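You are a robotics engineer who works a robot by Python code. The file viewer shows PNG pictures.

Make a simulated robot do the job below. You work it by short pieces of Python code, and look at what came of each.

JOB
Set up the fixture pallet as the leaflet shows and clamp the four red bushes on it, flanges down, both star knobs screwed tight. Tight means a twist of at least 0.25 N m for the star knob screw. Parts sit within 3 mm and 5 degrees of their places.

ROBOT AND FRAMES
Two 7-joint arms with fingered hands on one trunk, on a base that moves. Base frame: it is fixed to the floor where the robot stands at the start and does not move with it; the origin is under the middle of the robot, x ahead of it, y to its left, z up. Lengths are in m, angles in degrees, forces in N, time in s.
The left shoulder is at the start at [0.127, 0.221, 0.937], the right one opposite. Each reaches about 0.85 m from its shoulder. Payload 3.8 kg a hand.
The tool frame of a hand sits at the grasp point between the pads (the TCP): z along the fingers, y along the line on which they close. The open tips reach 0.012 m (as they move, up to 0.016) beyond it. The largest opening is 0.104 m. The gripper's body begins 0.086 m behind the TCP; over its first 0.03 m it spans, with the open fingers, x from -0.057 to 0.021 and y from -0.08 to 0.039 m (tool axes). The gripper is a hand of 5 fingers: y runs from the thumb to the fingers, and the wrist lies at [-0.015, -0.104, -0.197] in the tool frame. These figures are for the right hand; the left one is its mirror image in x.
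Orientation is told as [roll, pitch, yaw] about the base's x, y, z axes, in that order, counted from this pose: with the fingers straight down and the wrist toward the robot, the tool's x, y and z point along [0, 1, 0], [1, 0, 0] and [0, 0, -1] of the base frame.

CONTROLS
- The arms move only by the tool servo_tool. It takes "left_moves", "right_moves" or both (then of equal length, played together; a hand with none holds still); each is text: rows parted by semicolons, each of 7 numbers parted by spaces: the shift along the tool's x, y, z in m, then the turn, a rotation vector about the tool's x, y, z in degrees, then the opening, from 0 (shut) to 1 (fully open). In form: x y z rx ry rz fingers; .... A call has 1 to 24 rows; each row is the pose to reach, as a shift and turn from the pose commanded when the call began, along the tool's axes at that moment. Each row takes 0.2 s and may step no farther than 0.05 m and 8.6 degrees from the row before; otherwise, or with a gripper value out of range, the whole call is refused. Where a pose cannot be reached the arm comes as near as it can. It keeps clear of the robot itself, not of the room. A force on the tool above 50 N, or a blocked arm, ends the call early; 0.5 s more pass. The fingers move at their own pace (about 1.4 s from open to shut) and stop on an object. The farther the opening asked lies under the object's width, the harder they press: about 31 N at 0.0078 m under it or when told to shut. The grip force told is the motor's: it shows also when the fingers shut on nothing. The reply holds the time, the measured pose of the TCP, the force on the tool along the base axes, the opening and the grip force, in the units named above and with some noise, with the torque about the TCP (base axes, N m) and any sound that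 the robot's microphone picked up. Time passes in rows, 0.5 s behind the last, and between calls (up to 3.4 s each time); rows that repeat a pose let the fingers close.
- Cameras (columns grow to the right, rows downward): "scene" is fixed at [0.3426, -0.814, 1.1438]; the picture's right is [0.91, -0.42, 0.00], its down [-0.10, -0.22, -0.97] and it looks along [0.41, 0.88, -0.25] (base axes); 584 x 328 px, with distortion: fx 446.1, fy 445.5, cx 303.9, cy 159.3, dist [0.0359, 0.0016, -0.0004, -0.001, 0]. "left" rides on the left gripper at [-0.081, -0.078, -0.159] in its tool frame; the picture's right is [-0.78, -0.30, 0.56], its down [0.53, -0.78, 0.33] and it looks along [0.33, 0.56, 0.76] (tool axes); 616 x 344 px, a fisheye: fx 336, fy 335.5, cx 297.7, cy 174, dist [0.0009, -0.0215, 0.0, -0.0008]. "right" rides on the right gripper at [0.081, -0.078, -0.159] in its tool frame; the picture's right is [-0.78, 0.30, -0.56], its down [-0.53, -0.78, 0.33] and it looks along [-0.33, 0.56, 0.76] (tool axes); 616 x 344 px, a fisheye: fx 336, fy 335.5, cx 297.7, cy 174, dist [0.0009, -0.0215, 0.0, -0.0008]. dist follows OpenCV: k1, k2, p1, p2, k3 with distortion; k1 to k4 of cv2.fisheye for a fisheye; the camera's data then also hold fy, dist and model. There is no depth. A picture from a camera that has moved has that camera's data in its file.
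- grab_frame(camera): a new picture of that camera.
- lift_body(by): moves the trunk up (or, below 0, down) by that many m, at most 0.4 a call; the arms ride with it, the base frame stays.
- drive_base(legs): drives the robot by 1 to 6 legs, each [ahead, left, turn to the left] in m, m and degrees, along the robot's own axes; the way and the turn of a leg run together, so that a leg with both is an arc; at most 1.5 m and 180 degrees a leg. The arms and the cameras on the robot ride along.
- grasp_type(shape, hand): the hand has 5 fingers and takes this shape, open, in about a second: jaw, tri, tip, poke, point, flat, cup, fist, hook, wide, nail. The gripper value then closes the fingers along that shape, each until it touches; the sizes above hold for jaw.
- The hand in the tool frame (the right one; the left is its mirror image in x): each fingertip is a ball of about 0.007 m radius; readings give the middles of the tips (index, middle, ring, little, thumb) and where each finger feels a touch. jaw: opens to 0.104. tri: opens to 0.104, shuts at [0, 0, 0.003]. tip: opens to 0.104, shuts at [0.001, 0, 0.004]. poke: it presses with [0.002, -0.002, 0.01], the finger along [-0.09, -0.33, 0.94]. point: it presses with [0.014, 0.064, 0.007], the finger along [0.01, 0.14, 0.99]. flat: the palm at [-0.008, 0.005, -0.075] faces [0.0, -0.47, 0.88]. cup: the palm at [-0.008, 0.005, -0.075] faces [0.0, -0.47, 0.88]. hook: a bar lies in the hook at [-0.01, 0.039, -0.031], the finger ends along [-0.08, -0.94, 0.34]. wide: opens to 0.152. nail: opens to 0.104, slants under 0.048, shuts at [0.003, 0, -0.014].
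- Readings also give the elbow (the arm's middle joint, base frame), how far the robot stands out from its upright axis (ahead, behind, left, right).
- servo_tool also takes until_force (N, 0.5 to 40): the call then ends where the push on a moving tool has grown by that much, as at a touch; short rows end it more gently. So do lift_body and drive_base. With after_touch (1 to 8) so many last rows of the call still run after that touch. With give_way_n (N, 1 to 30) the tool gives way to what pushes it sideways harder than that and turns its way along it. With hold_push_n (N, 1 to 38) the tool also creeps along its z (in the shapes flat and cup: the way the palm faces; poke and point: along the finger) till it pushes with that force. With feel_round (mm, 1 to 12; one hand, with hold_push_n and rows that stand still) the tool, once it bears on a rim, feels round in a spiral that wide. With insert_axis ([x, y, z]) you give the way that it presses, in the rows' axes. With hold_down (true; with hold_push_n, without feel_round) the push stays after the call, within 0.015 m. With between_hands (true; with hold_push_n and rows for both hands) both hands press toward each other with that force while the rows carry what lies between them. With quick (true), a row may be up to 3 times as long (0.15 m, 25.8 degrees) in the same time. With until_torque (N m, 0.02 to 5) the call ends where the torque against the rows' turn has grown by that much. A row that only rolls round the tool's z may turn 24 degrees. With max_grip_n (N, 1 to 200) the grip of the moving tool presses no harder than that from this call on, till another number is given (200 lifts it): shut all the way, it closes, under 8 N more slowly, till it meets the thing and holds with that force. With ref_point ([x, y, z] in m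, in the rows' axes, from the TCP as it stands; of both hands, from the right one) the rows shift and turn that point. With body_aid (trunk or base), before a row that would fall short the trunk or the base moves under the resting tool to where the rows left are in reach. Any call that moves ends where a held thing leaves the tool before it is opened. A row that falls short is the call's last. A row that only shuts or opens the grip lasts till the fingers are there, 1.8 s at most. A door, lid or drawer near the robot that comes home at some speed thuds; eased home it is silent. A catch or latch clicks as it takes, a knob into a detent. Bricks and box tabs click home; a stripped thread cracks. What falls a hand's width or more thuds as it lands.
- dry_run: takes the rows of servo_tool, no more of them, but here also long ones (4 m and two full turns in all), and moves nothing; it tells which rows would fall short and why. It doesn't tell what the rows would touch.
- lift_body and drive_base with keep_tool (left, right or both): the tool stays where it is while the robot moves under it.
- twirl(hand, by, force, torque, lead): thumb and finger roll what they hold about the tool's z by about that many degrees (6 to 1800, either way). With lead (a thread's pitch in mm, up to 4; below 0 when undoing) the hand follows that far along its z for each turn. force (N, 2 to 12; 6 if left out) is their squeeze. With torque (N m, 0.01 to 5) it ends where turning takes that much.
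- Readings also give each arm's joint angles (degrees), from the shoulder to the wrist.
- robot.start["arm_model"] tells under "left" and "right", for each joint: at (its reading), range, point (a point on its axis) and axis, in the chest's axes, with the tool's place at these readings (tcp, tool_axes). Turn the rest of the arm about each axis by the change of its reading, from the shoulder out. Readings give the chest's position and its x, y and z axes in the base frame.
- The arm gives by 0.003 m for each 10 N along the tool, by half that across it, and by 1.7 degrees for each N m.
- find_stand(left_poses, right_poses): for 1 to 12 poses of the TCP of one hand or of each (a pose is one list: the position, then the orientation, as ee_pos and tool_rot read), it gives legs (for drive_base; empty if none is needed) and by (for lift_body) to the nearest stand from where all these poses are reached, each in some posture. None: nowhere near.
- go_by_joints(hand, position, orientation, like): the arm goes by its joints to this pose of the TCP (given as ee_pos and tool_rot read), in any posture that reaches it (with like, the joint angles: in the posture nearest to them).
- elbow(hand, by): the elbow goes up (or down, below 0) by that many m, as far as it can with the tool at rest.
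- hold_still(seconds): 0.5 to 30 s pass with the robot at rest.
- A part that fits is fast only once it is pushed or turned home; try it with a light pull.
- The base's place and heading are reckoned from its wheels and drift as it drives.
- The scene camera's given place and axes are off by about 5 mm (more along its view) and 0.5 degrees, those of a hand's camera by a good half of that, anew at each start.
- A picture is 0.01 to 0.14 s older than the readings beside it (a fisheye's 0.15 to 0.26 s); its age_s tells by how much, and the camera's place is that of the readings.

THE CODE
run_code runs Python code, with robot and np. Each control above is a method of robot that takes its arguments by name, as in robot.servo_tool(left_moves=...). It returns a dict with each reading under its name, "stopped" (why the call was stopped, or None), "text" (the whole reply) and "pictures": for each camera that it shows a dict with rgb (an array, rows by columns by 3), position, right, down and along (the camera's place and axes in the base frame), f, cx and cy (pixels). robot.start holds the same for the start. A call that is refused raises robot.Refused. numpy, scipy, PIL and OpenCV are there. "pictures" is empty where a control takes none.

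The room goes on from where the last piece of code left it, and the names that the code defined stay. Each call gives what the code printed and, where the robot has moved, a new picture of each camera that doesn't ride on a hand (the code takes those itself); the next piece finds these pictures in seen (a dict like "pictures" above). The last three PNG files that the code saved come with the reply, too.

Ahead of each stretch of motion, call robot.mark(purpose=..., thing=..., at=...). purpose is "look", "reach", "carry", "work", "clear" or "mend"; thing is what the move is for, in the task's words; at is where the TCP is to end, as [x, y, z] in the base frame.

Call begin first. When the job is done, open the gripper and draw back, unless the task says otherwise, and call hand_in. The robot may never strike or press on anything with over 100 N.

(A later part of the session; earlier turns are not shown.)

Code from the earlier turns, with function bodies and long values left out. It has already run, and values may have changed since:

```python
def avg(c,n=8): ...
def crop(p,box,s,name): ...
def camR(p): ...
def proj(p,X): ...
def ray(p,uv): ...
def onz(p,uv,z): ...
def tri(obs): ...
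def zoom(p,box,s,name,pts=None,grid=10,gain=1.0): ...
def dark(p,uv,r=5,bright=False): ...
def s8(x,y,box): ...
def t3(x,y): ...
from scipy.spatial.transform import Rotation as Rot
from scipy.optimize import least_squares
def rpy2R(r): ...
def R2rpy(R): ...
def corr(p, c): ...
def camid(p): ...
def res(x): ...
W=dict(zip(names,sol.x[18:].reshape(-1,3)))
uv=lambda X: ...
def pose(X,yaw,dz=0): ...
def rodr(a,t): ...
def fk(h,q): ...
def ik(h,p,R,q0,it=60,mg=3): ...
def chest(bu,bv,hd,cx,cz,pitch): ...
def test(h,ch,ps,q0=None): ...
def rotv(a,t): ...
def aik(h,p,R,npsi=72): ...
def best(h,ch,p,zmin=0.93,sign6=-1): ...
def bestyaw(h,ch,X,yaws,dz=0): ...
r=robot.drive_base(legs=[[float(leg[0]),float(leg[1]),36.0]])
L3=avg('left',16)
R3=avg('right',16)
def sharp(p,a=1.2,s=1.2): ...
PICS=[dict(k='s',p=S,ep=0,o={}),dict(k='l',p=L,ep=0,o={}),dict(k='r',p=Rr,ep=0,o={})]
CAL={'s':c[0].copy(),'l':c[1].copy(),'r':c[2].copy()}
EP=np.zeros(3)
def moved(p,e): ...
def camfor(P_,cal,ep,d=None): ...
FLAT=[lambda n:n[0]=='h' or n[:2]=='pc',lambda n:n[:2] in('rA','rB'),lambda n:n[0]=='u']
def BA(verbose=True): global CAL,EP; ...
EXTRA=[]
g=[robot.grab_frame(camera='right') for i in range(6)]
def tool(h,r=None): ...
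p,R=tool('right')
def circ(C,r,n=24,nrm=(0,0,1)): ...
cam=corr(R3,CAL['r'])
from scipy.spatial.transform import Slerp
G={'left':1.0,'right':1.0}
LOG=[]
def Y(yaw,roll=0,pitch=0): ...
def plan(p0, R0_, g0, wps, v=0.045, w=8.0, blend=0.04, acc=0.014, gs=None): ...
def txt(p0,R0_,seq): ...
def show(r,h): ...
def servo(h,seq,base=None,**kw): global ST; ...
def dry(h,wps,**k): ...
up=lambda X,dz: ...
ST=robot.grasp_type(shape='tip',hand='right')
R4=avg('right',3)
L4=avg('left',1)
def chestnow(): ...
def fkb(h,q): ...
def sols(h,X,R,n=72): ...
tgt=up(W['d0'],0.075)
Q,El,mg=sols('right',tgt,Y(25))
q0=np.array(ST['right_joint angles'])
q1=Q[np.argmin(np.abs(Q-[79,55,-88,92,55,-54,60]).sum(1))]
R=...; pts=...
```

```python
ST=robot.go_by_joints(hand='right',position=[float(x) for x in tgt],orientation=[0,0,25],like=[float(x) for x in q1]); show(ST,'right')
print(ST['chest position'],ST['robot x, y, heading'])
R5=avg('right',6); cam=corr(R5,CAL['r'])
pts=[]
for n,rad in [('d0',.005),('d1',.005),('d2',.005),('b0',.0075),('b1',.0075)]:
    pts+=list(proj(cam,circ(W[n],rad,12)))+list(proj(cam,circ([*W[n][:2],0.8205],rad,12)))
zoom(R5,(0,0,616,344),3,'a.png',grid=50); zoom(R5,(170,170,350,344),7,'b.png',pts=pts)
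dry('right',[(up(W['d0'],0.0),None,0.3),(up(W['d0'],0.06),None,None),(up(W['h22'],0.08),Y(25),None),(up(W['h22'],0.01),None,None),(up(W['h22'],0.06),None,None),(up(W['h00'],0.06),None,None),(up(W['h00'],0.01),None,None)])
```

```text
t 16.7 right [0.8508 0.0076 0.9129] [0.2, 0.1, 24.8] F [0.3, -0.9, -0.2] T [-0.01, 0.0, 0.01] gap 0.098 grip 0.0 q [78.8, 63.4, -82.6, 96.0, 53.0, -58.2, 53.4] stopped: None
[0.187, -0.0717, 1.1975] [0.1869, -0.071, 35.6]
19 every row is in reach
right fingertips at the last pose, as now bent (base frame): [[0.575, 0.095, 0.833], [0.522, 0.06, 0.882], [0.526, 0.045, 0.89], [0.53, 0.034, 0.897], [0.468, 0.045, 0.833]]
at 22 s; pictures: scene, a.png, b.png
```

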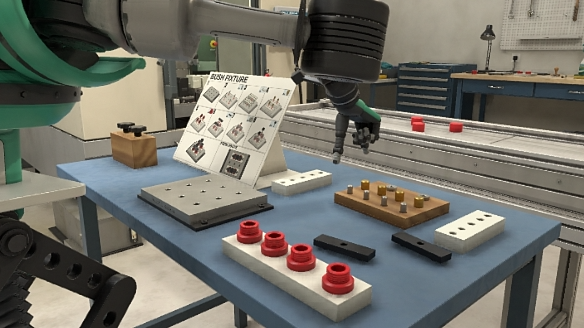

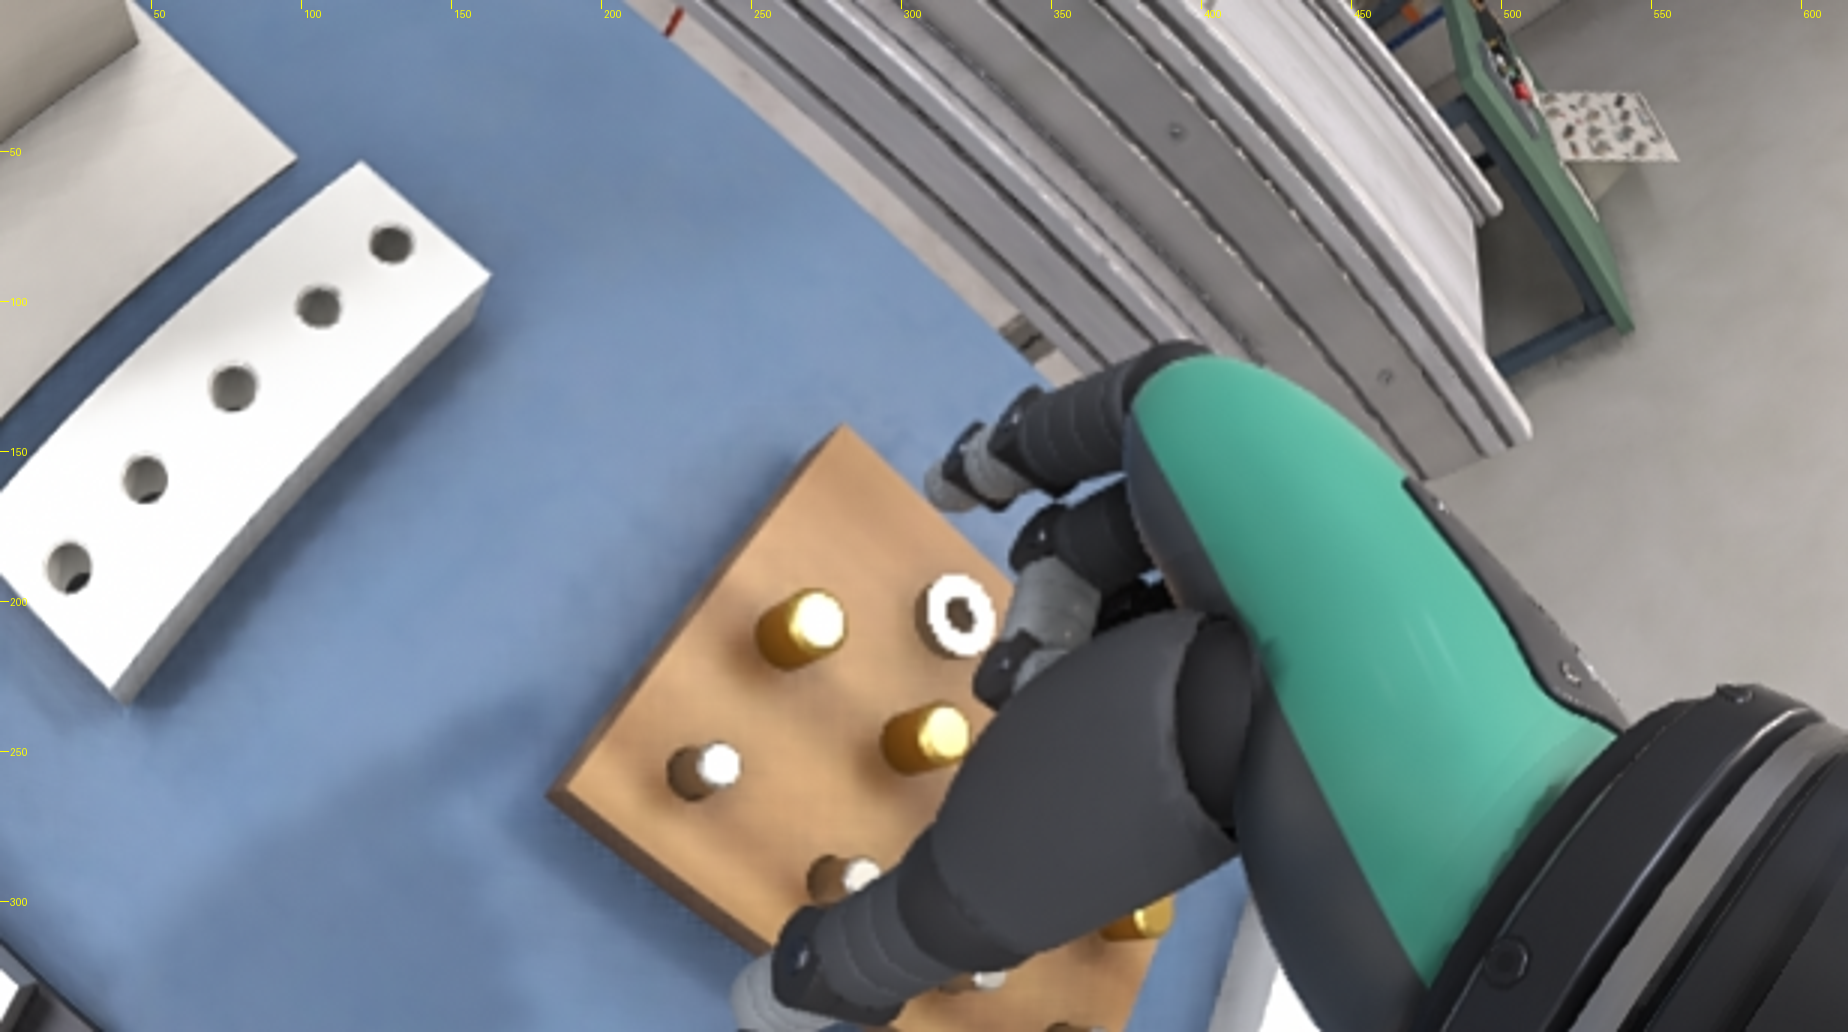

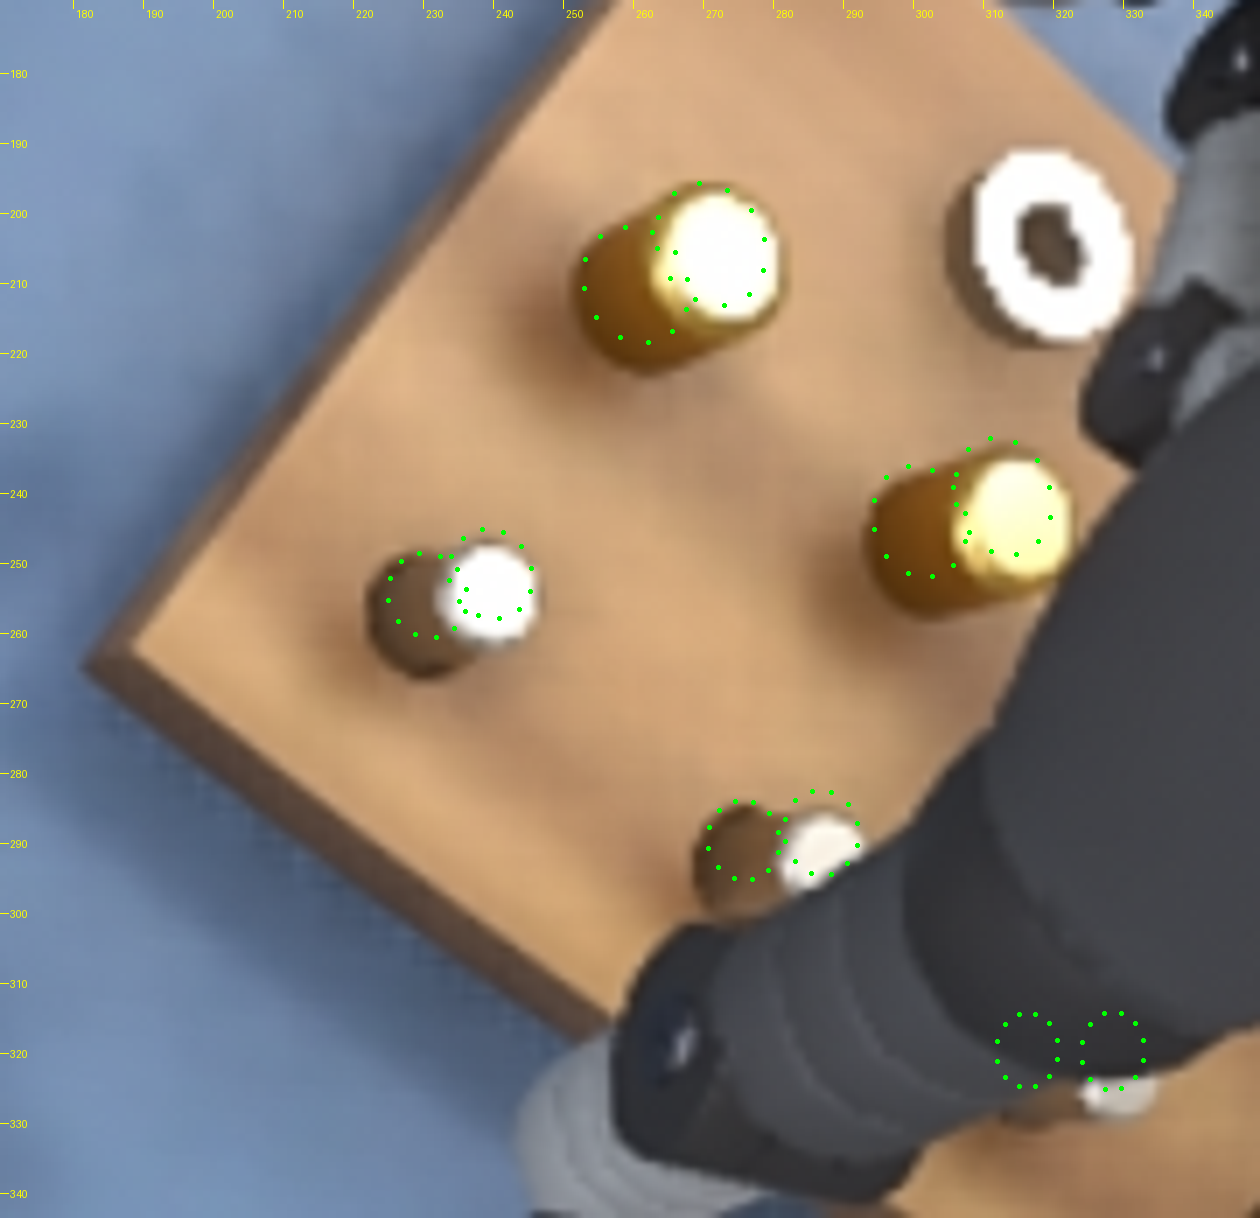

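```python
def blob(p,uv_,r,thr,bright=True,ch=None):
    g=p['rgb'].min(2) if ch is None else p['rgb'][...,ch]
    x0,y0=int(round(uv_[0])),int(round(uv_[1])); ys,xs=np.mgrid[max(y0-r,0):min(y0+r+1,g.shape[0]),max(x0-r,0):min(x0+r+1,g.shape[1])]
    w=g[ys,xs]; w=np.clip(((w-thr) if bright else (thr-w))/30+0.5,0,1)*(np.hypot(xs-uv_[0],ys-uv_[1])<=r)
    return np.array([(w*xs).sum(),(w*ys).sum()])/w.sum()
o={}
for n,xy in {'rA0':(69,567),'rA1':(145,480),'rA2':(233,387),'rA3':(319,306),'rA4':(391,244)}.items(): o[n]=blob(R5,t3(*xy),11,205,False)
o['d0']=blob(R5,(239.5,254.3),10,205); o['b0']=blob(R5,(272.5,206.2),12,170,ch=2); o['b1']=blob(R5,(314.5,243.5),11,225,ch=1); o['w0']=blob(R5,(319.7,204.3),16,205); o['wb0']=np.array([188.0,262.4])
print(o)
PICS.append(dict(k='r',p=R5,ep=1,o=o))
for n in ['d0','d1','d2']: PICS[3]['o'][n]=blob(R3,PICS[3]['o'][n],6,210)
PICS[3]['o']['w0']=blob(R4,(324.2,177.5),10,210)+ (blob(R3,PICS[3]['o']['d0'],6,210)-blob(R4,PICS[3]['o']['d0'],6,210))
import inspect
def BA(verbose=True):
    global CAL,EP
    cnt={}
    for P_ in PICS:
        for n in P_['o']: cnt[n]=cnt.get(n,0)+1
    nm=[n for n in cnt if cnt[n]>=2]; ix={n:i for i,n in enumerate(nm)}
    X0=np.array([W[n] if n in W else tri([(camfor(P_,CAL,EP),P_['o'][n]) for P_ in PICS if n in P_['o']])[0] for n in nm])
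    NP=len(PICS); ob=[[n for n in P_['o'] if n in ix] for P_ in PICS]
    UV=[np.array([P_['o'][n] for n in o]) for P_,o in zip(PICS,ob)]; II=[[ix[n] for n in o] for o in ob]
    SG=[np.array([0.25 if n[0] in 'hr' else 0.5 for n in o])[:,None]*(1.5 if P_['k']=='s' else 1) for P_,o in zip(PICS,ob)]
    fl=[[ix[n] for n in nm if f(n)] for f in FLAT]
    def unpack(x): return dict(s=x[:6],l=x[6:12],r=x[12:18]),x[18:21],x[21:21+6*NP].reshape(-1,6),x[21+6*NP:].reshape(-1,3)
    def res(x):
        cal,ep,d,X=unpack(x); r=[]
        for i,P_ in enumerate(PICS): r.append(((proj(camfor(P_,cal,ep,d[i]),X[II[i]])-UV[i])/SG[i]).ravel())
        r+=[cal['s']/np.r_[.004,.004,.007,[np.radians(.5)]*3]]+[cal[k]/np.r_[[.002]*3,[np.radians(.25)]*3] for k in 'lr']
        r+=[ep/np.array([.015,.015,.02]),(d/np.r_[[.0007]*3,[np.radians(.08)]*3]).ravel()]
        for f in fl:
            if len(f)>1: r.append((X[f,2]-X[f,2].mean())/.0003)
        r+=[np.atleast_1d(g(lambda n:X[ix[n]],cal)) for g in EXTRA]
        return np.concatenate(r)
    x0=np.r_[CAL['s'],CAL['l'],CAL['r'],EP,np.concatenate([P_.get('d',np.zeros(6)) for P_ in PICS]),X0.ravel()]
    s=least_squares(res,x0,x_scale=0.001,loss='huber',f_scale=2,max_nfev=12)
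    CAL,EP,d,X=unpack(s.x)
    for P_,di in zip(PICS,d): P_['d']=di
    W.update(dict(zip(nm,X)))
    cov=np.linalg.inv(s.jac.T@s.jac); sd=np.sqrt(np.diag(cov))
    if verbose:
        for j,k in enumerate('slr'): print(k,CAL[k][:3]*1000,np.degrees(CAL[k][3:]),'sd',(sd[6*j:6*j+3]*1000).round(1))
        print('ep',EP[:2]*1000,np.degrees(EP[2]),'rms',np.sqrt(np.mean(s.fun**2)))
        for i,P_ in enumerate(PICS):
            e=proj(camfor(P_,CAL,EP,d[i]),X[II[i]])-UV[i]; print(i,P_['k'],np.sqrt((e**2).mean()).round(2),[(n,v.round(1)) for n,v in zip(ob[i],e) if np.abs(v).max()>1],(d[i][:3]*1000).round(1),np.degrees(d[i][3:]).round(2))
    return dict(zip(nm,sd[21+6*NP:].reshape(-1,3)))
FLAT+=[lambda n:n in('d0','d1','d2','d3'),lambda n:n in('b0','b1','b2','b3')]
p,R=tool('right'); MOUNT={'right':(R.T@(R5['position']-p),camR(R5)@R)}; print(MOUNT)
def toolcam(h,cal=None):
    m=MOUNT[h]; q=dict(R5); q['position']=m[0]; q['right'],q['down'],q['along']=m[1]; return corr(q,(cal or CAL)[h[0]])
sd=BA()
for n in ['h00','h02','h20','h22','d0','d1','d2','d3','b0','b1','b2','w0','wb0','rA0','rA4']: print(n,W[n],uv(W[n]),(sd[n]*1000).round(1))
tc=toolcam('right'); pts=[]
for t in ST['right_fingertips']: pts+=list(proj(tc,circ(t,0.007,24,np.array(t)-tc['position'])))
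pts2=pts
im1=zoom(R5,(290,130,360,200),10,'a.png',pts=pts); im2=zoom(R5,(225,290,295,344),10,'b.png',pts=pts)
```

```text
{'rA0': array([ 22.6755, 188.8236]), 'rA1': array([ 47.9743, 159.3996]), 'rA2': array([ 77.3499, 128.8901]), 'rA3': array([105.8075, 101.4774]), 'rA4': array([130.0061,  80.7726]), 'd0': array([239.8388, 254.4281]), 'b0': array([272.737 , 206.1555]), 'b1': array([314.8628, 243.5222]), 'w0': array([320.1476, 204.3831]), 'wb0': array([188. , 262.4])}
{'right': (array([ 0.0798, -0.0772, -0.1599]), array([[-0.7779,  0.2935, -0.5556],
       [-0.532 , -0.7782,  0.3338],
       [-0.3344,  0.5553,  0.7615]]))}
s [ 1.9202 -0.3356  5.2513] [-0.0771  0.6564 -0.1991] sd [2.6 2.4 2.8]
l [0.8868 1.2163 0.0722] [-0.1107 -0.0849 -0.0211] sd [1.6 1.6 1.5]
r [-0.7108  0.1983  2.1012] [-0.0946  0.0721  0.1892] sd [1.5 1.5 1.4]
ep [0.1196 3.6808] -0.4521332261591722 rms 0.46351012763237887
0 s 0.3 [('wb0', array([-0.2,  1.1])), ('wb1', array([-1.1,  0.6]))] [ 0.1 -0.   0.1] [-0.    0.02 -0.01]
1 l 0.3 [('wb0', array([-1.7,  0.8]))] [-0.3  0.2  0.2] [ 0.01 -0.05 -0.01]
2 r 0.16 [] [ 0.4  0.2 -0. ] [-0.03  0.03  0.01]
3 r 0.22 [] [-0.3  0.1 -0.8] [ 0.01 -0.02  0.02]
4 l 0.09 [] [ 0.4 -0.1 -0.1] [-0.02  0.04  0.01]
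5 r 0.3 [] [-0.2 -0.3  1.1] [ 0.01 -0.01 -0.01]
h00 [0.5215 0.0717 0.826 ] [ 0.5194 -0.0857  0.826 ] [1.6 1.6 2. ]
h02 [0.4847 0.1942 0.8259] [0.5204 0.0422 0.8259] [1.7 1.7 2. ]
h20 [0.6209 0.1016 0.8259] [ 0.6232 -0.0865  0.8259] [1.6 1.6 2. ]
h22 [0.5843 0.2239 0.8259] [0.6244 0.0411 0.8259] [1.6 1.7 2. ]
d0 [0.8511 0.0073 0.8399] [ 0.8152 -0.2447  0.8399] [1.7 1.6 2. ]
d1 [ 0.8634 -0.041   0.8398] [ 0.8127 -0.2944  0.8398] [1.9 1.7 2. ]
d2 [ 0.875  -0.0897  0.8398] [ 0.8094 -0.3444  0.8398] [1.9 1.8 2. ]
d3 [ 0.8863 -0.1373  0.8398] [ 0.806  -0.3932  0.8398] [2.1 2.  2. ]
b0 [0.8998 0.0193 0.8411] [ 0.8653 -0.2476  0.8411] [1.9 1.7 2.1]
b1 [ 0.9114 -0.0289  0.8411] [ 0.8621 -0.2971  0.8411] [1.9 1.7 2.1]
b2 [ 0.923  -0.077   0.8411] [ 0.859  -0.3465  0.8411] [2.1 1.8 2.1]
w0 [ 0.9523 -0.0104  0.8296] [ 0.9067 -0.2915  0.8296] [2.3 1.8 2.4]
wb0 [0.8211 0.0247 0.8187] [ 0.7917 -0.2192  0.8187] [1.7 1.6 2.3]
rA0 [0.744  0.1401 0.8244] [ 0.7521 -0.0861  0.8244] [1.6 1.6 1.9]
rA4 [0.8662 0.1777 0.8244] [ 0.88   -0.0864  0.8244] [1.8 1.8 2. ]
at 22 s; pictures: a.png, b.png
```

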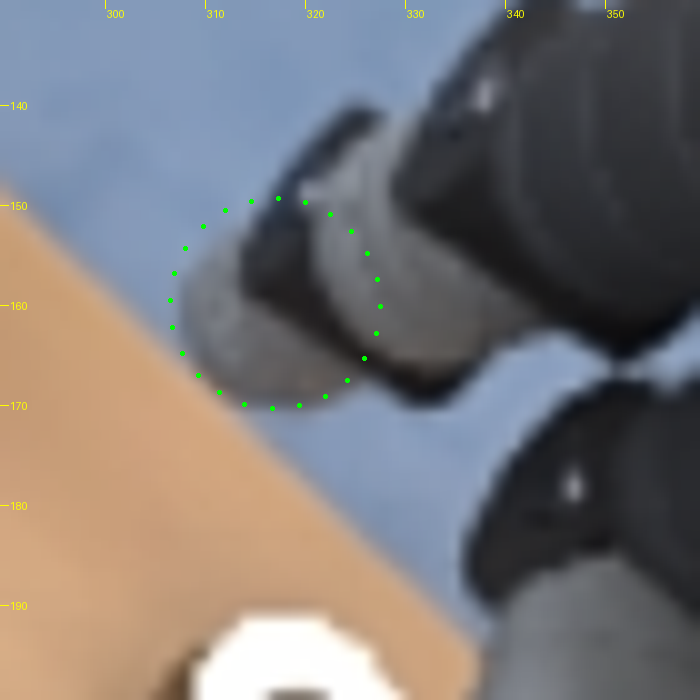

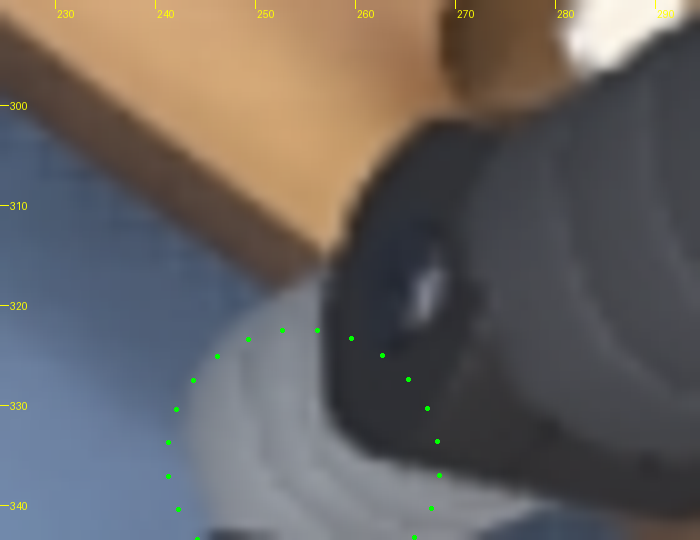

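```python
MS={'right':[(np.array([0.0815,-0.0772,-0.1593]),None),(np.array([0.0798,-0.0772,-0.1599]),None),(np.array([0.0822,-0.0788,-0.1596]),None)],'left':[]}
Rm=np.array([[-0.7763,0.2965,-0.5563],[-0.5345,-0.7777,0.3308],[-0.3345,0.5544,0.7621]]); u_,s_,vt_=np.linalg.svd(Rm); Rm=u_@vt_
MOUNT={'right':(np.array([0.0811,-0.0778,-0.1594]),Rm)}
Ml=np.array([[-0.7763,-0.2965,0.5563],[0.5345,-0.7777,0.3308],[0.3345,0.5544,0.7621]]); u_,s_,vt_=np.linalg.svd(Ml)
MOUNT['left']=(np.array([-0.0811,-0.0778,-0.1594]),u_@vt_)
def cam2tool(h,p):
    R=camR(p).T@MOUNT[h][1]; return p['position']-R@MOUNT[h][0],R
E={}; EV={}
def fuse(h,p,R,var=0.7**2):
    if h not in E or EV[h] is None: E[h]=(np.array(p),R); EV[h]=var; return
    k=EV[h]/(EV[h]+var); p0,R0_=E[h]
    E[h]=(p0+k*(p-p0),Rot.from_rotvec(k*Rot.from_matrix(R@R0_.T).as_rotvec()).as_matrix()@R0_); EV[h]*=(1-k)
def servo(h,seq,reset=False,**kw):
    global ST
    p0,R0_=E[h]
    r=robot.servo_tool(**{h+'_moves':txt(p0,R0_,seq)},**kw); ST=r; G[h]=seq[-1][2]; LOG.append((h,seq[-1],r)); show(r,h)
    pm,Rm_=tool(h)
    if reset or r['stopped'] or 'hold_push_n' in kw or 'give_way_n' in kw or np.linalg.norm(pm-seq[-1][0])>0.003: EV[h]=None
    else:
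        EV[h]+=0.02+min(0.3,np.linalg.norm(seq[-1][0]-p0)*1.5); E[h]=(np.array(seq[-1][0]),seq[-1][1])
    print('    meas-aim mm',((pm-seq[-1][0])*1000).round(1),'deg',np.degrees(Rot.from_matrix(Rm_@seq[-1][1].T).as_rotvec()).round(2))
    fuse(h,pm,Rm_); return r
def go(h,wps,pre=[],post=[],pk={},**kw):
    seq=list(pre)+plan(*(pre[-1] if pre else (*E[h],G[h])),wps,**pk)+list(post)
    assert len(seq)<=24,len(seq)
    return servo(h,seq,**kw)
def look(h,n=4,fu=True):
    p=avg(h,n); pt,Rt=cam2tool(h,p)
    if fu: fuse(h,pt,Rt)
    q=dict(p); pe,Re=E[h]; q['position']=pe+Re@MOUNT[h][0]; q['right'],q['down'],q['along']=MOUNT[h][1]@Re.T
    q['raw']=dict(q); q['tool']=(pe.copy(),Re.copy()); return corr(q,CAL[h[0]])
def dry(h,wps,**k):
    p0,R0_=E[h]; seq=plan(p0,R0_,G[h],wps,**k); n=len(seq); seq=seq if len(seq)<=24 else [seq[int(i)] for i in np.linspace(0,len(seq)-1,24)]
    print(n,robot.dry_run(**{h+'_moves':txt(p0,R0_,seq)})['text'].split('\n')[0])
def tips(h,cam):
    p,R=cam['tool']; pts=[]
    for i in (0,4):
        C_=p+R@np.array(ST[h+'_fingertips'][i]); pts+=list(proj(cam,circ(C_,0.007,20,C_-cam['position'])))
    return pts
def cyl(cam,top,rad,ln,axis=(0,0,1),n=16):
    top=np.array(top); axis=np.array(axis,float); return list(proj(cam,circ(top,rad,n,axis)))+list(proj(cam,circ(top-ln*axis,rad,n,axis)))
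fuse('right',*tool('right')); fuse('right',*cam2tool('right',R5)); fuse('right',tgt,Y(25),1.0)
print(E['right'][0],R2rpy(E['right'][1]))
g=np.array([W['d0'][0],W['d0'][1],0.8365]); p0=E['right'][0]
seq=[(p0+(g-p0)*np.array([min(1,2*s),min(1,2*s),s]),Y(25),o_) for s,o_ in [(0.08,.75),(.2,.55),(.35,.4),(.5,.3),(.65,.3),(.8,.3),(.92,.3),(1,.3)]]
servo('right',seq); print(ST['right_fingertips'])
C1=look('right'); zoom(C1,(220,170,370,300),9,'a.png',pts=tips('right',C1)+cyl(C1,W['d0'],.006,.0195))
S4=avg('scene',4); zoom(S4,(310,140,400,215),12,'b.png')
```

```text
[0.8516 0.0073 0.9132] [ 0.2032  0.0266 24.7859]
t 25.9 right [0.8512 0.0068 0.8362] [0.0, -0.2, 25.3] F [-0.1, -0.2, -0.6] T [-0.06, -0.04, 0.01] gap 0.0311 grip 0.2 q [71.1, 60.0, -84.4, 90.7, 45.4, -50.1, 57.6] stopped: None
    right joints allow a turn about the tool's z of: [120.0, -100.0]
    meas-aim mm [ 0.1 -0.5 -0.3] deg [ 0.08 -0.18  0.3 ]
[[0.0005, 0.0216, 0.0034], [-0.0089, -0.0037, -0.0472], [-0.0246, -0.0067, -0.0558], [-0.0368, -0.0082, -0.0616], [-0.0002, -0.0225, 0.0028]]
at 26 s; pictures: scene, a.png, b.png
```

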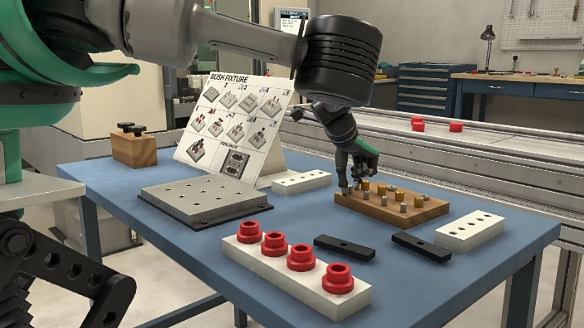

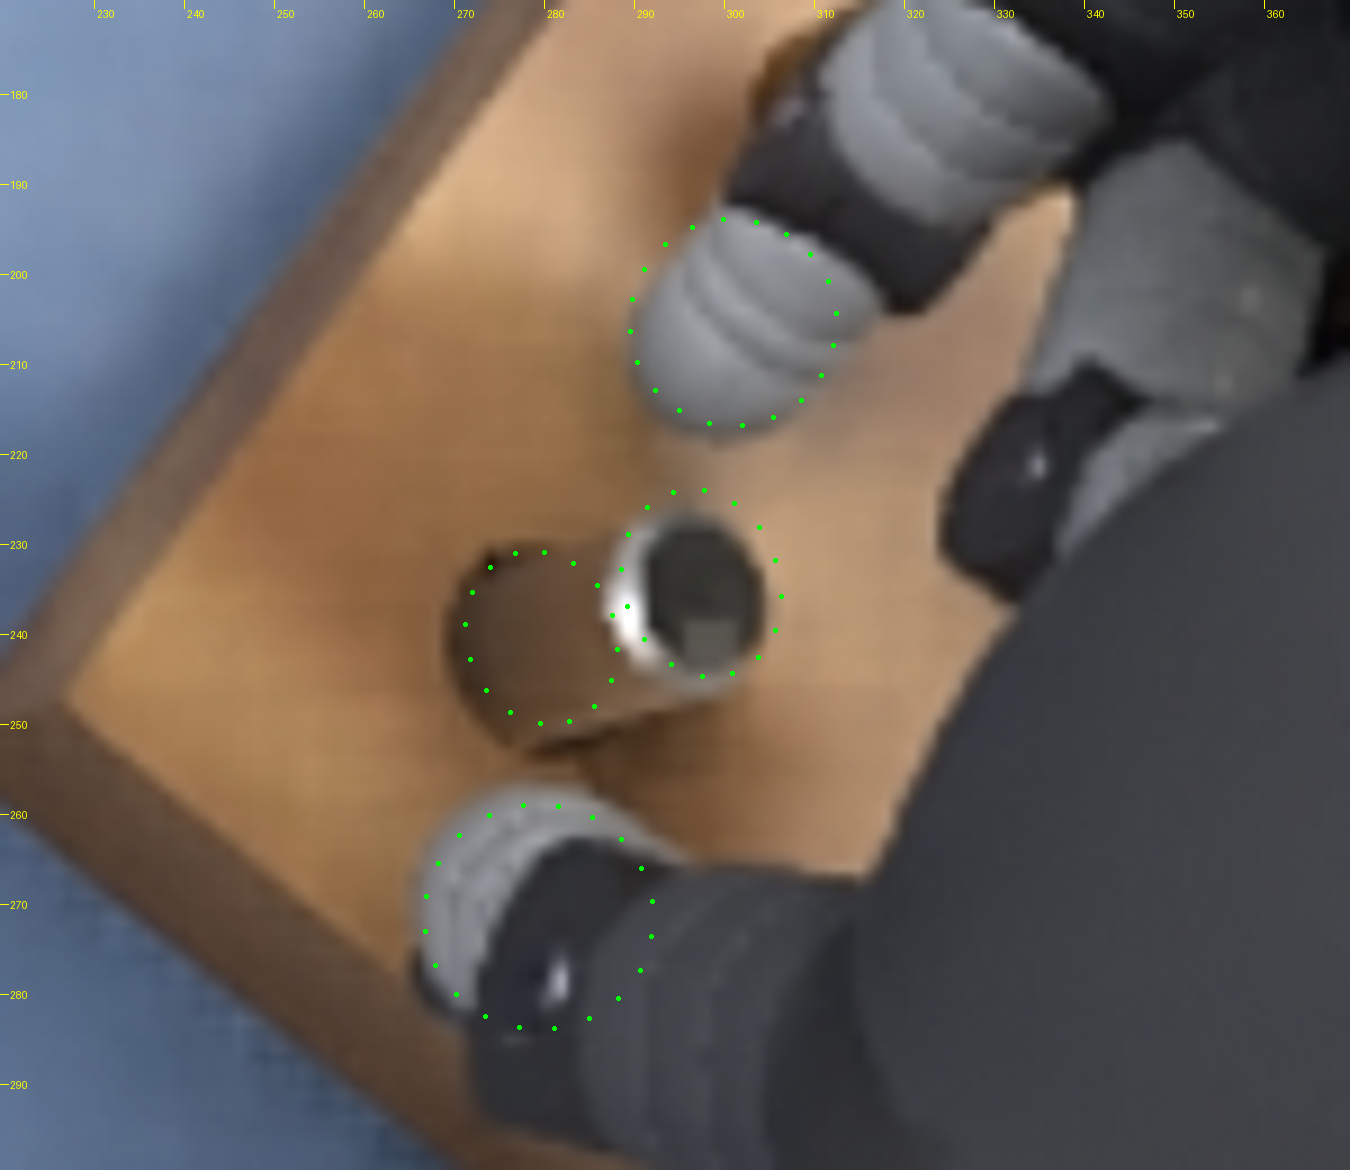

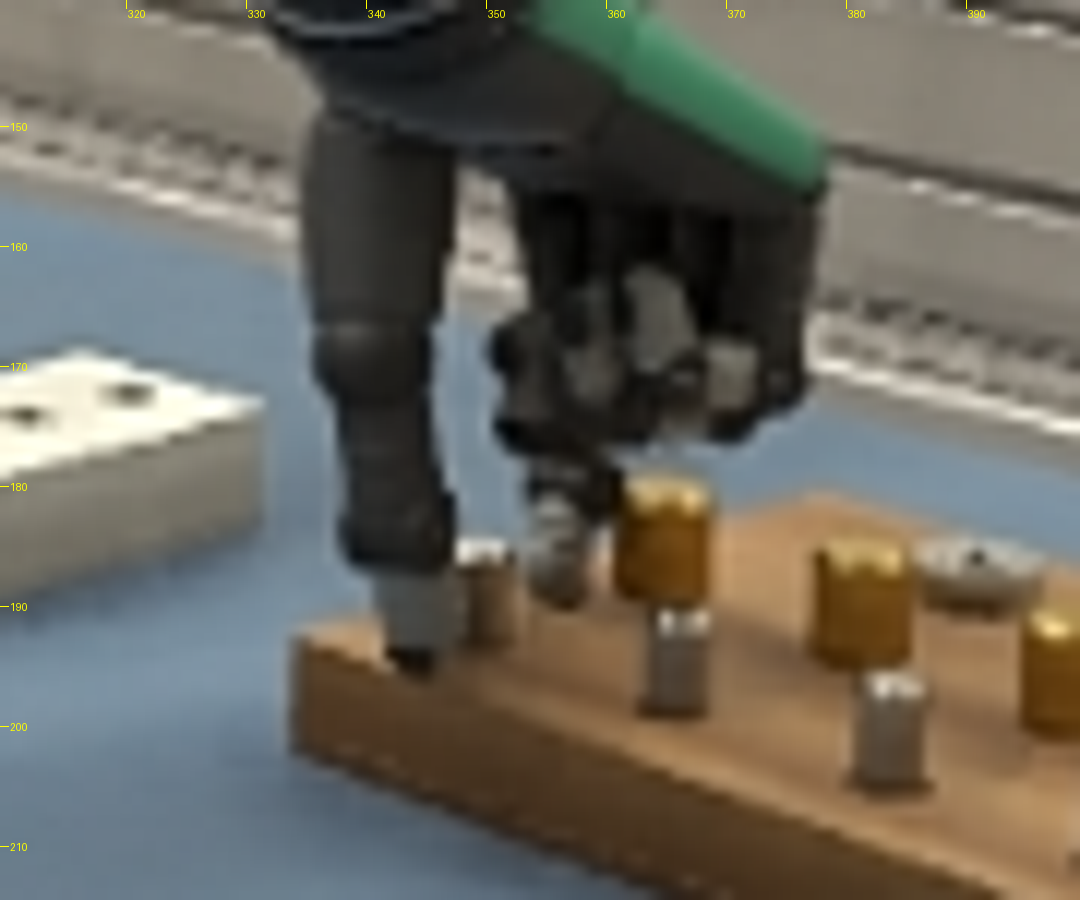

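```python
d0=onz(C1,(297.8,235.7),0.840)[0]; print(d0,E['right'][0])
g=np.array([d0[0],d0[1],0.8365])
r=servo('right',[(E['right'][0],E['right'][1],0.0)]); print(ST['right_fingertips'])
C2=look('right'); zoom(C2,(220,170,370,300),7,'a.png',pts=tips('right',C2)+cyl(C2,d0,.006,.0195))
```

```text
[0.8506 0.0067 0.84  ] [0.8513 0.0073 0.8361]
t 27.8 right [0.8511 0.0067 0.8363] [0.0, -0.2, 25.3] F [0.0, -0.5, 0.0] T [0.01, 0.0, -0.01] gap 0.0049 grip 31.2 q [71.1, 60.0, -84.4, 90.8, 45.4, -50.2, 57.6] stopped: None
    right_mean force: [-0.05, 0.14, 0.21]
    right_touch: [[0.0007, 0.0052, 0.0039], -, -, -, [-0.0016, -0.0069, 0.0015]]
    right joints allow a turn about the tool's z of: [120.0, -100.0]
    meas-aim mm [-0.2 -0.6  0.2] deg [ 0.04 -0.07  0.14]
[[0.0017, 0.0094, 0.004], [-0.0083, -0.0048, -0.0538], [-0.0248, -0.0067, -0.0601], [-0.0362, -0.0083, -0.0667], [-0.0009, -0.0112, 0.0011]]
at 28 s; pictures: scene, a.png
```

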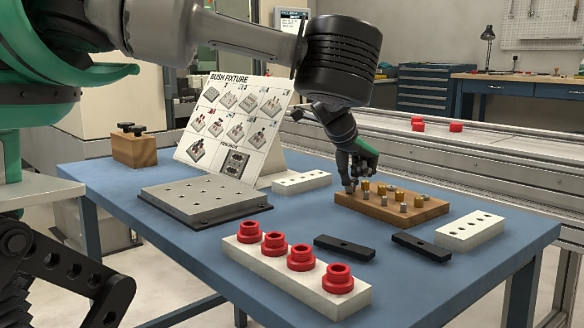

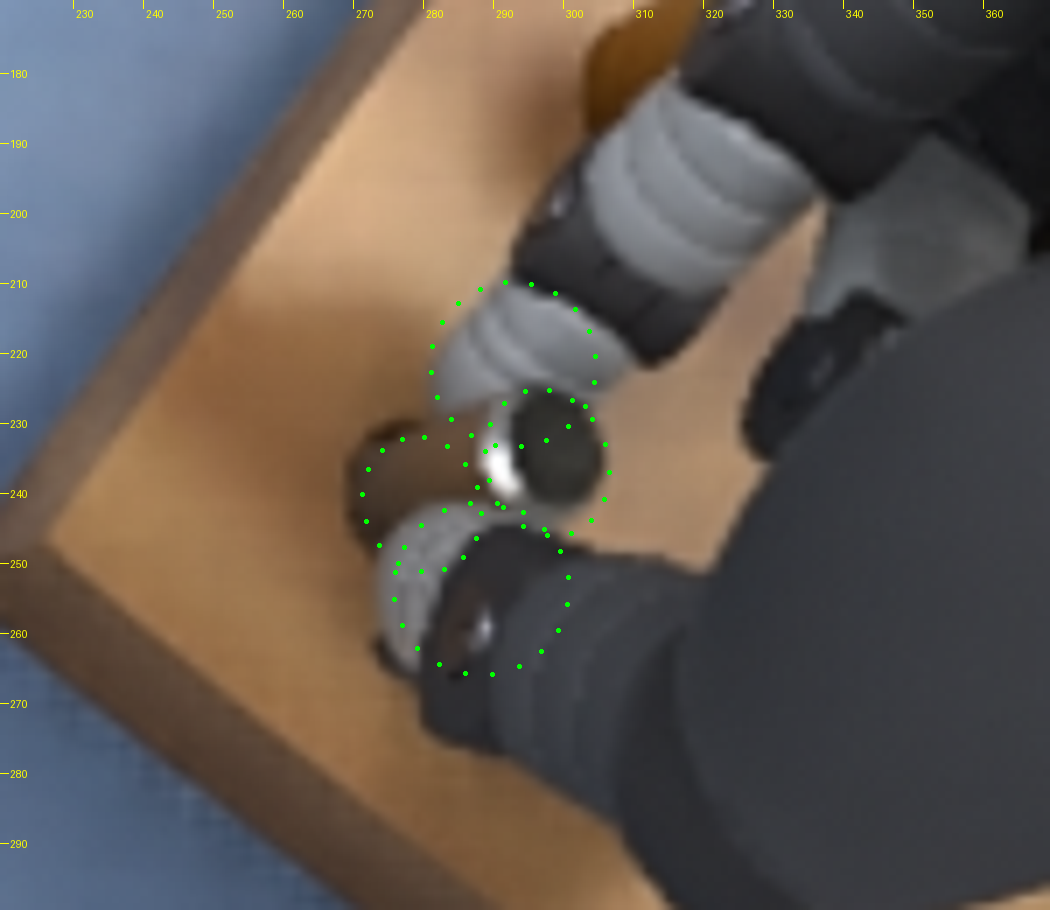

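```python
p0=E['right'][0]
robot.mark(purpose="carry",thing="steel dowel pin 1",at=[float(x) for x in up(W['h22'],0.012)])
pre=[(up(p0,z),Y(25),0) for z in (0.005,0.013,0.024)]
go('right',[(up(p0,0.065),None,None),(up(W['h22'],0.075),None,None),(up(W['h22'],0.046),None,None)],pre=pre); print(ST['right_fingertips'])
C3=look('right',6); pts=tips('right',C3)
for n in W:
    if n[0]=='h': pts+=list(proj(C3,circ(W[n],.0065,12)))
zoom(C3,(0,0,616,344),3,'a.png',pts=pts,grid=50); zoom(C3,(225,200,335,290),12,'b.png')
S4=avg('scene',6); zoom(S4,(170,130,260,205),12,'c.png')
```

```text
t 31.3 right [0.5857 0.2237 0.8706] [-0.1, 0.3, 25.2] F [-0.6, -1.4, -0.3] T [0.04, -0.02, 0.01] gap 0.0049 grip 22.7 q [75.5, 22.1, -89.5, 101.4, 33.8, -87.7, 92.0] stopped: None
    right joints allow a turn about the tool's z of: [110.0, -190.0]
    meas-aim mm [ 1.4 -0.2 -1.3] deg [-0.22  0.23  0.2 ]
[[0.0015, 0.0026, 0.0005], [-0.0087, -0.003, -0.0585], [-0.0241, -0.005, -0.0655], [-0.0371, -0.0057, -0.0696], [0.0136, -0.0033, -0.0012]]
at 36 s; pictures: scene, a.png, b.png, c.png
```

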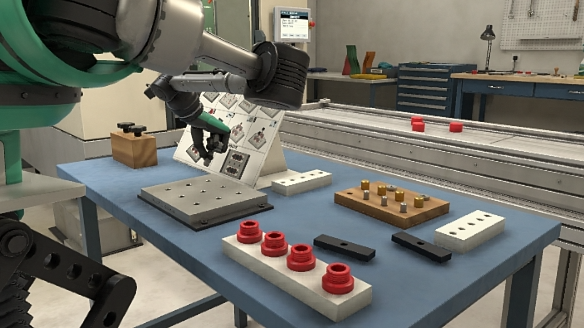

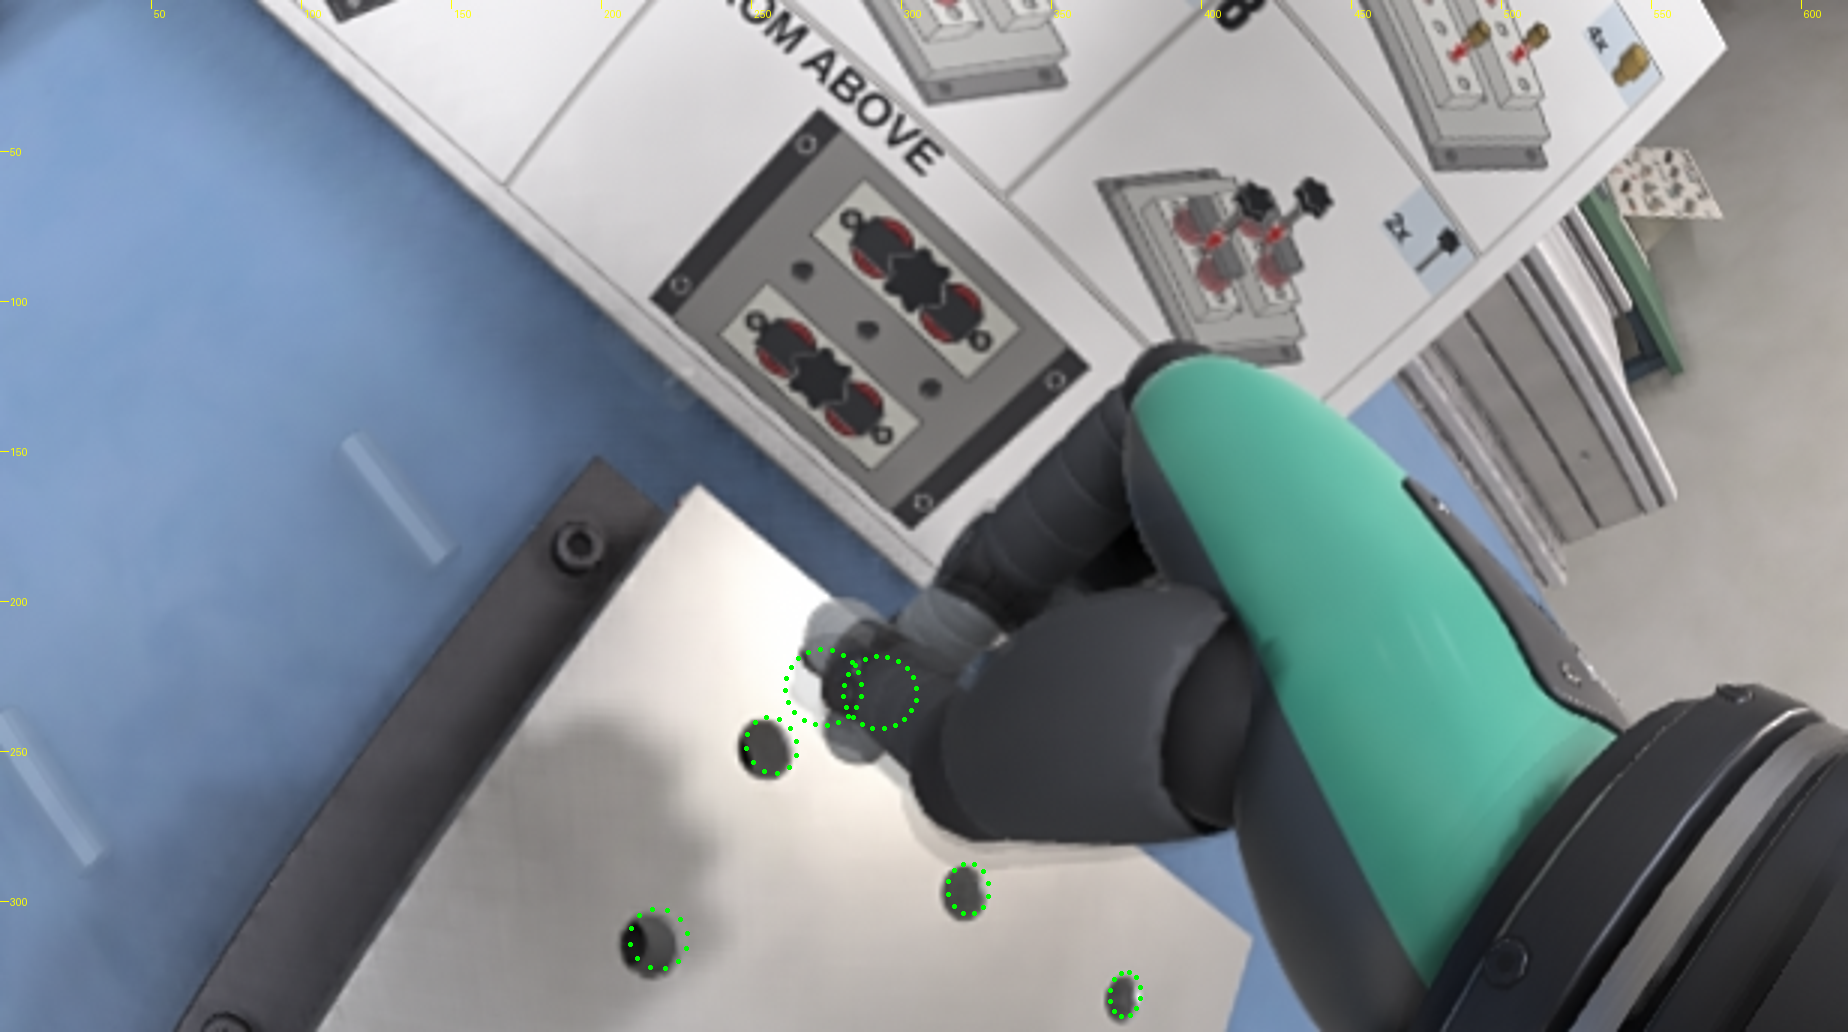

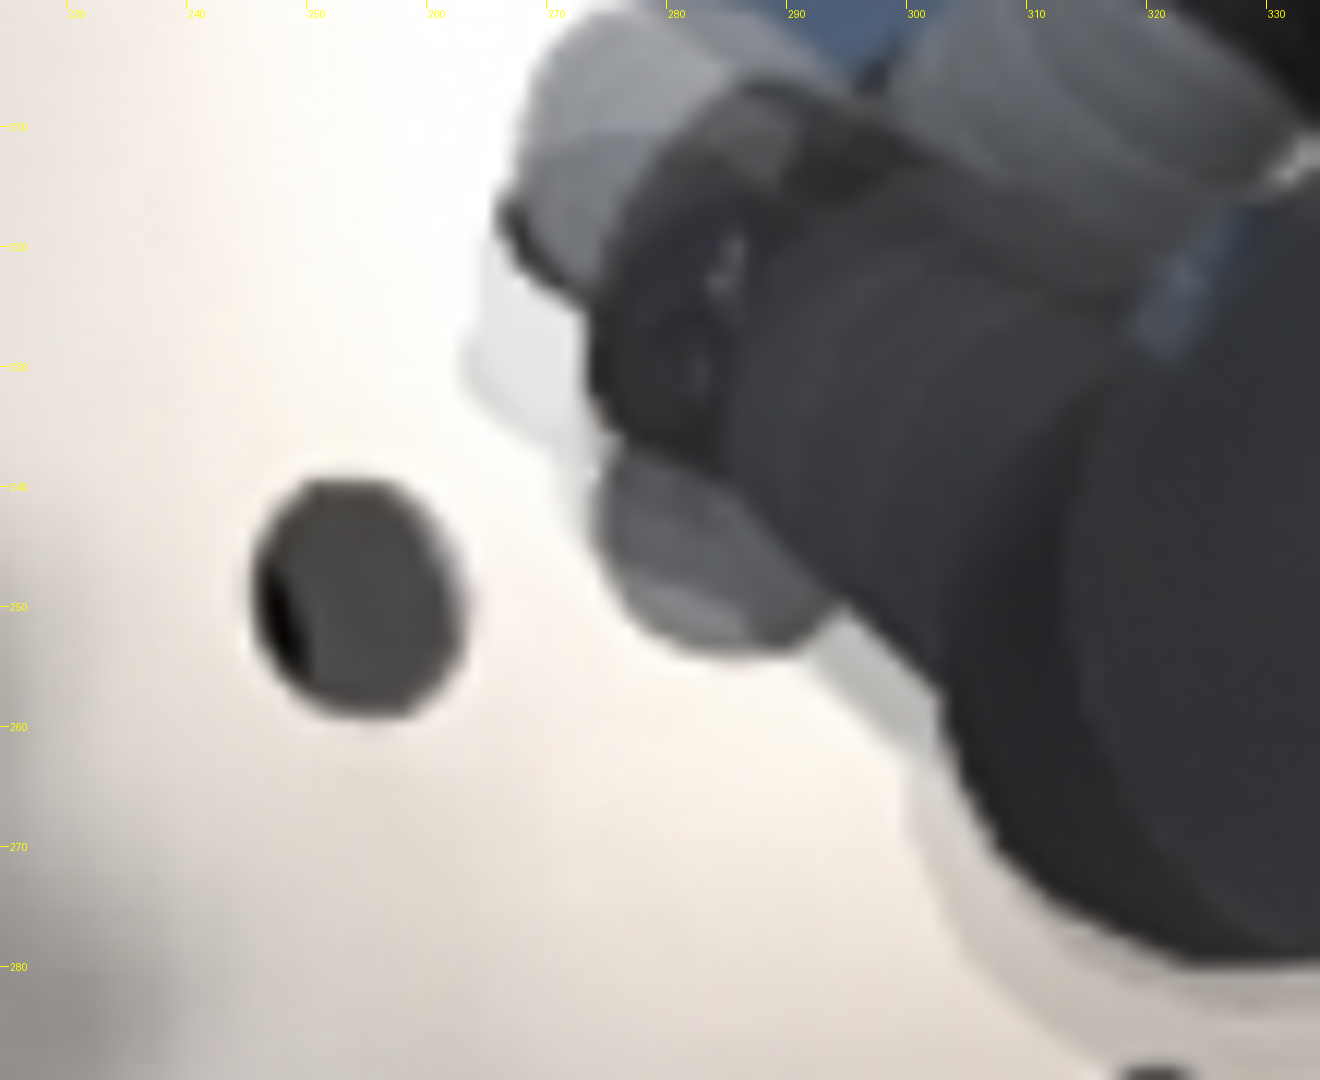

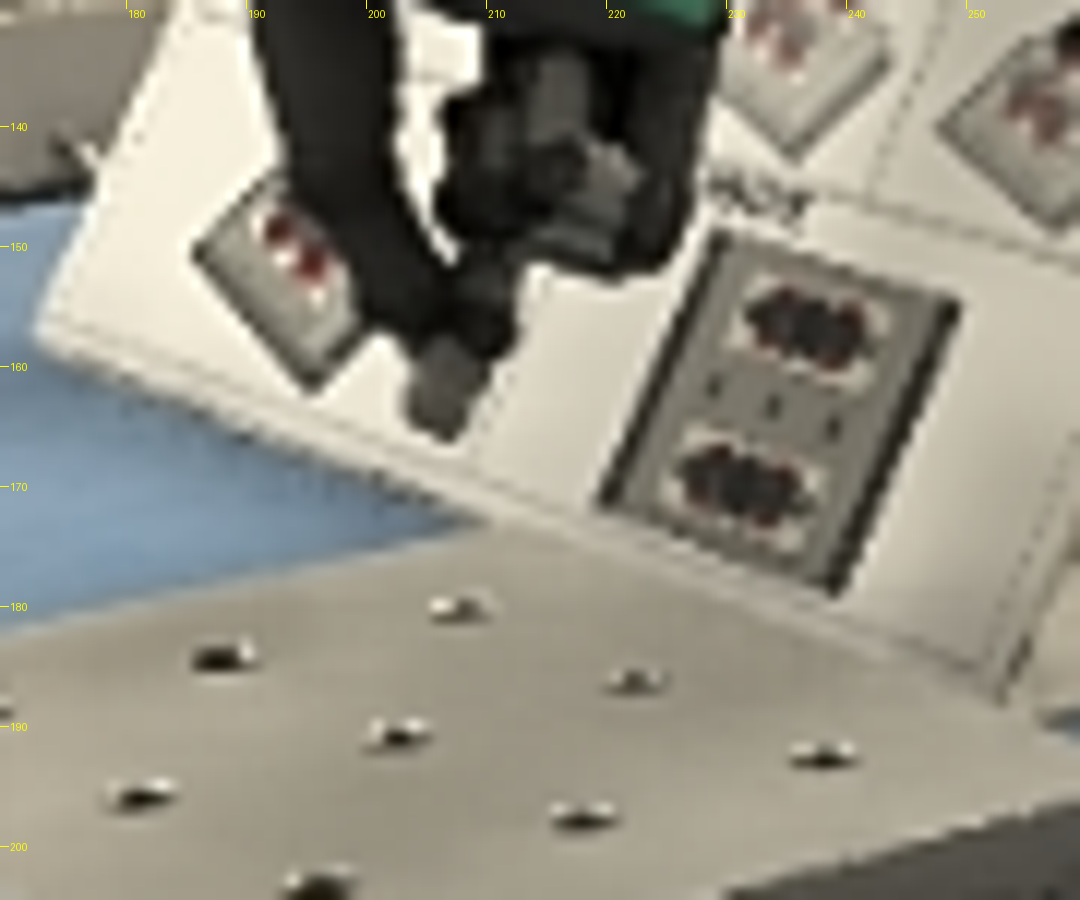

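```python
print(LOG[-1][2]['text'])
Lx=avg('left',3); Sx=avg('scene',3); Rx=avg('right',3)
zoom(Lx,(0,0,616,344),3,'a.png',grid=50); zoom(Sx,(0,0,584,328),3,'b.png',grid=50); zoom(Rx,(0,0,616,344),3,'c.png',grid=50)
print(onz(C3,[(225,128),(133,166),(17,262)],0.807))
```

```text
time_s: 31.3
left_ee_pos: [0.5574, 0.3853, 1.1041]
left_tool_rot: [-0.1, 0.0, 35.6]
left_force: [-0.4, 0.4, 1.5]
left_ft_torque: [-0.02, -0.01, 0.01]
left_finger_gap: 0.1038
left_gripper_force: 0.1
left_shape: jaw
left_fingertips: [[-0.0056, 0.0582, 0.0033], [0.0103, 0.0588, 0.0042], [0.0278, 0.06, -0.0001], [0.0429, 0.0581, -0.0194], [0.0, -0.0585, 0.0032]]
left_joint angles: [95.6, 46.2, -72.3, 101.3, 63.8, -85.2, 52.3]
left_elbow: [0.1611, 0.4171, 1.2019]
right_ee_pos: [0.5857, 0.2237, 0.8706]
right_tool_rot: [-0.1, 0.3, 25.2]
right_force: [-0.6, -1.4, -0.3]
right_ft_torque: [0.04, -0.02, 0.01]
right_finger_gap: 0.0049
right_gripper_force: 22.7
right_shape: tip
right_fingertips: [[0.0015, 0.0026, 0.0005], [-0.0087, -0.003, -0.0585], [-0.0241, -0.005, -0.0655], [-0.0371, -0.0057, -0.0696], [0.0136, -0.0033, -0.0012]]
right_joint angles: [75.5, 22.1, -89.5, 101.4, 33.8, -87.7, 92.0]
right_elbow: [0.6123, -0.1403, 1.0992]
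right joints allow a turn about the tool's z of: [110.0, -190.0]
trunk travel left (down, up): [-0.267, 0.189]
robot x, y, heading: [0.1869, -0.071, 35.6]
stands out: [0.641, 0.37, 0.486, 0.359]
chest position: [0.1882, -0.0716, 1.1965]
chest axes: [[0.809, 0.5802, -0.0949], [-0.5828, 0.8126, 0.0], [0.0771, 0.0553, 0.9955]]
[[0.6338 0.3097 0.807 ]
 [0.5522 0.3192 0.807 ]
 [0.4477 0.309  0.807 ]]
at 36 s; pictures: a.png, b.png, c.png
```

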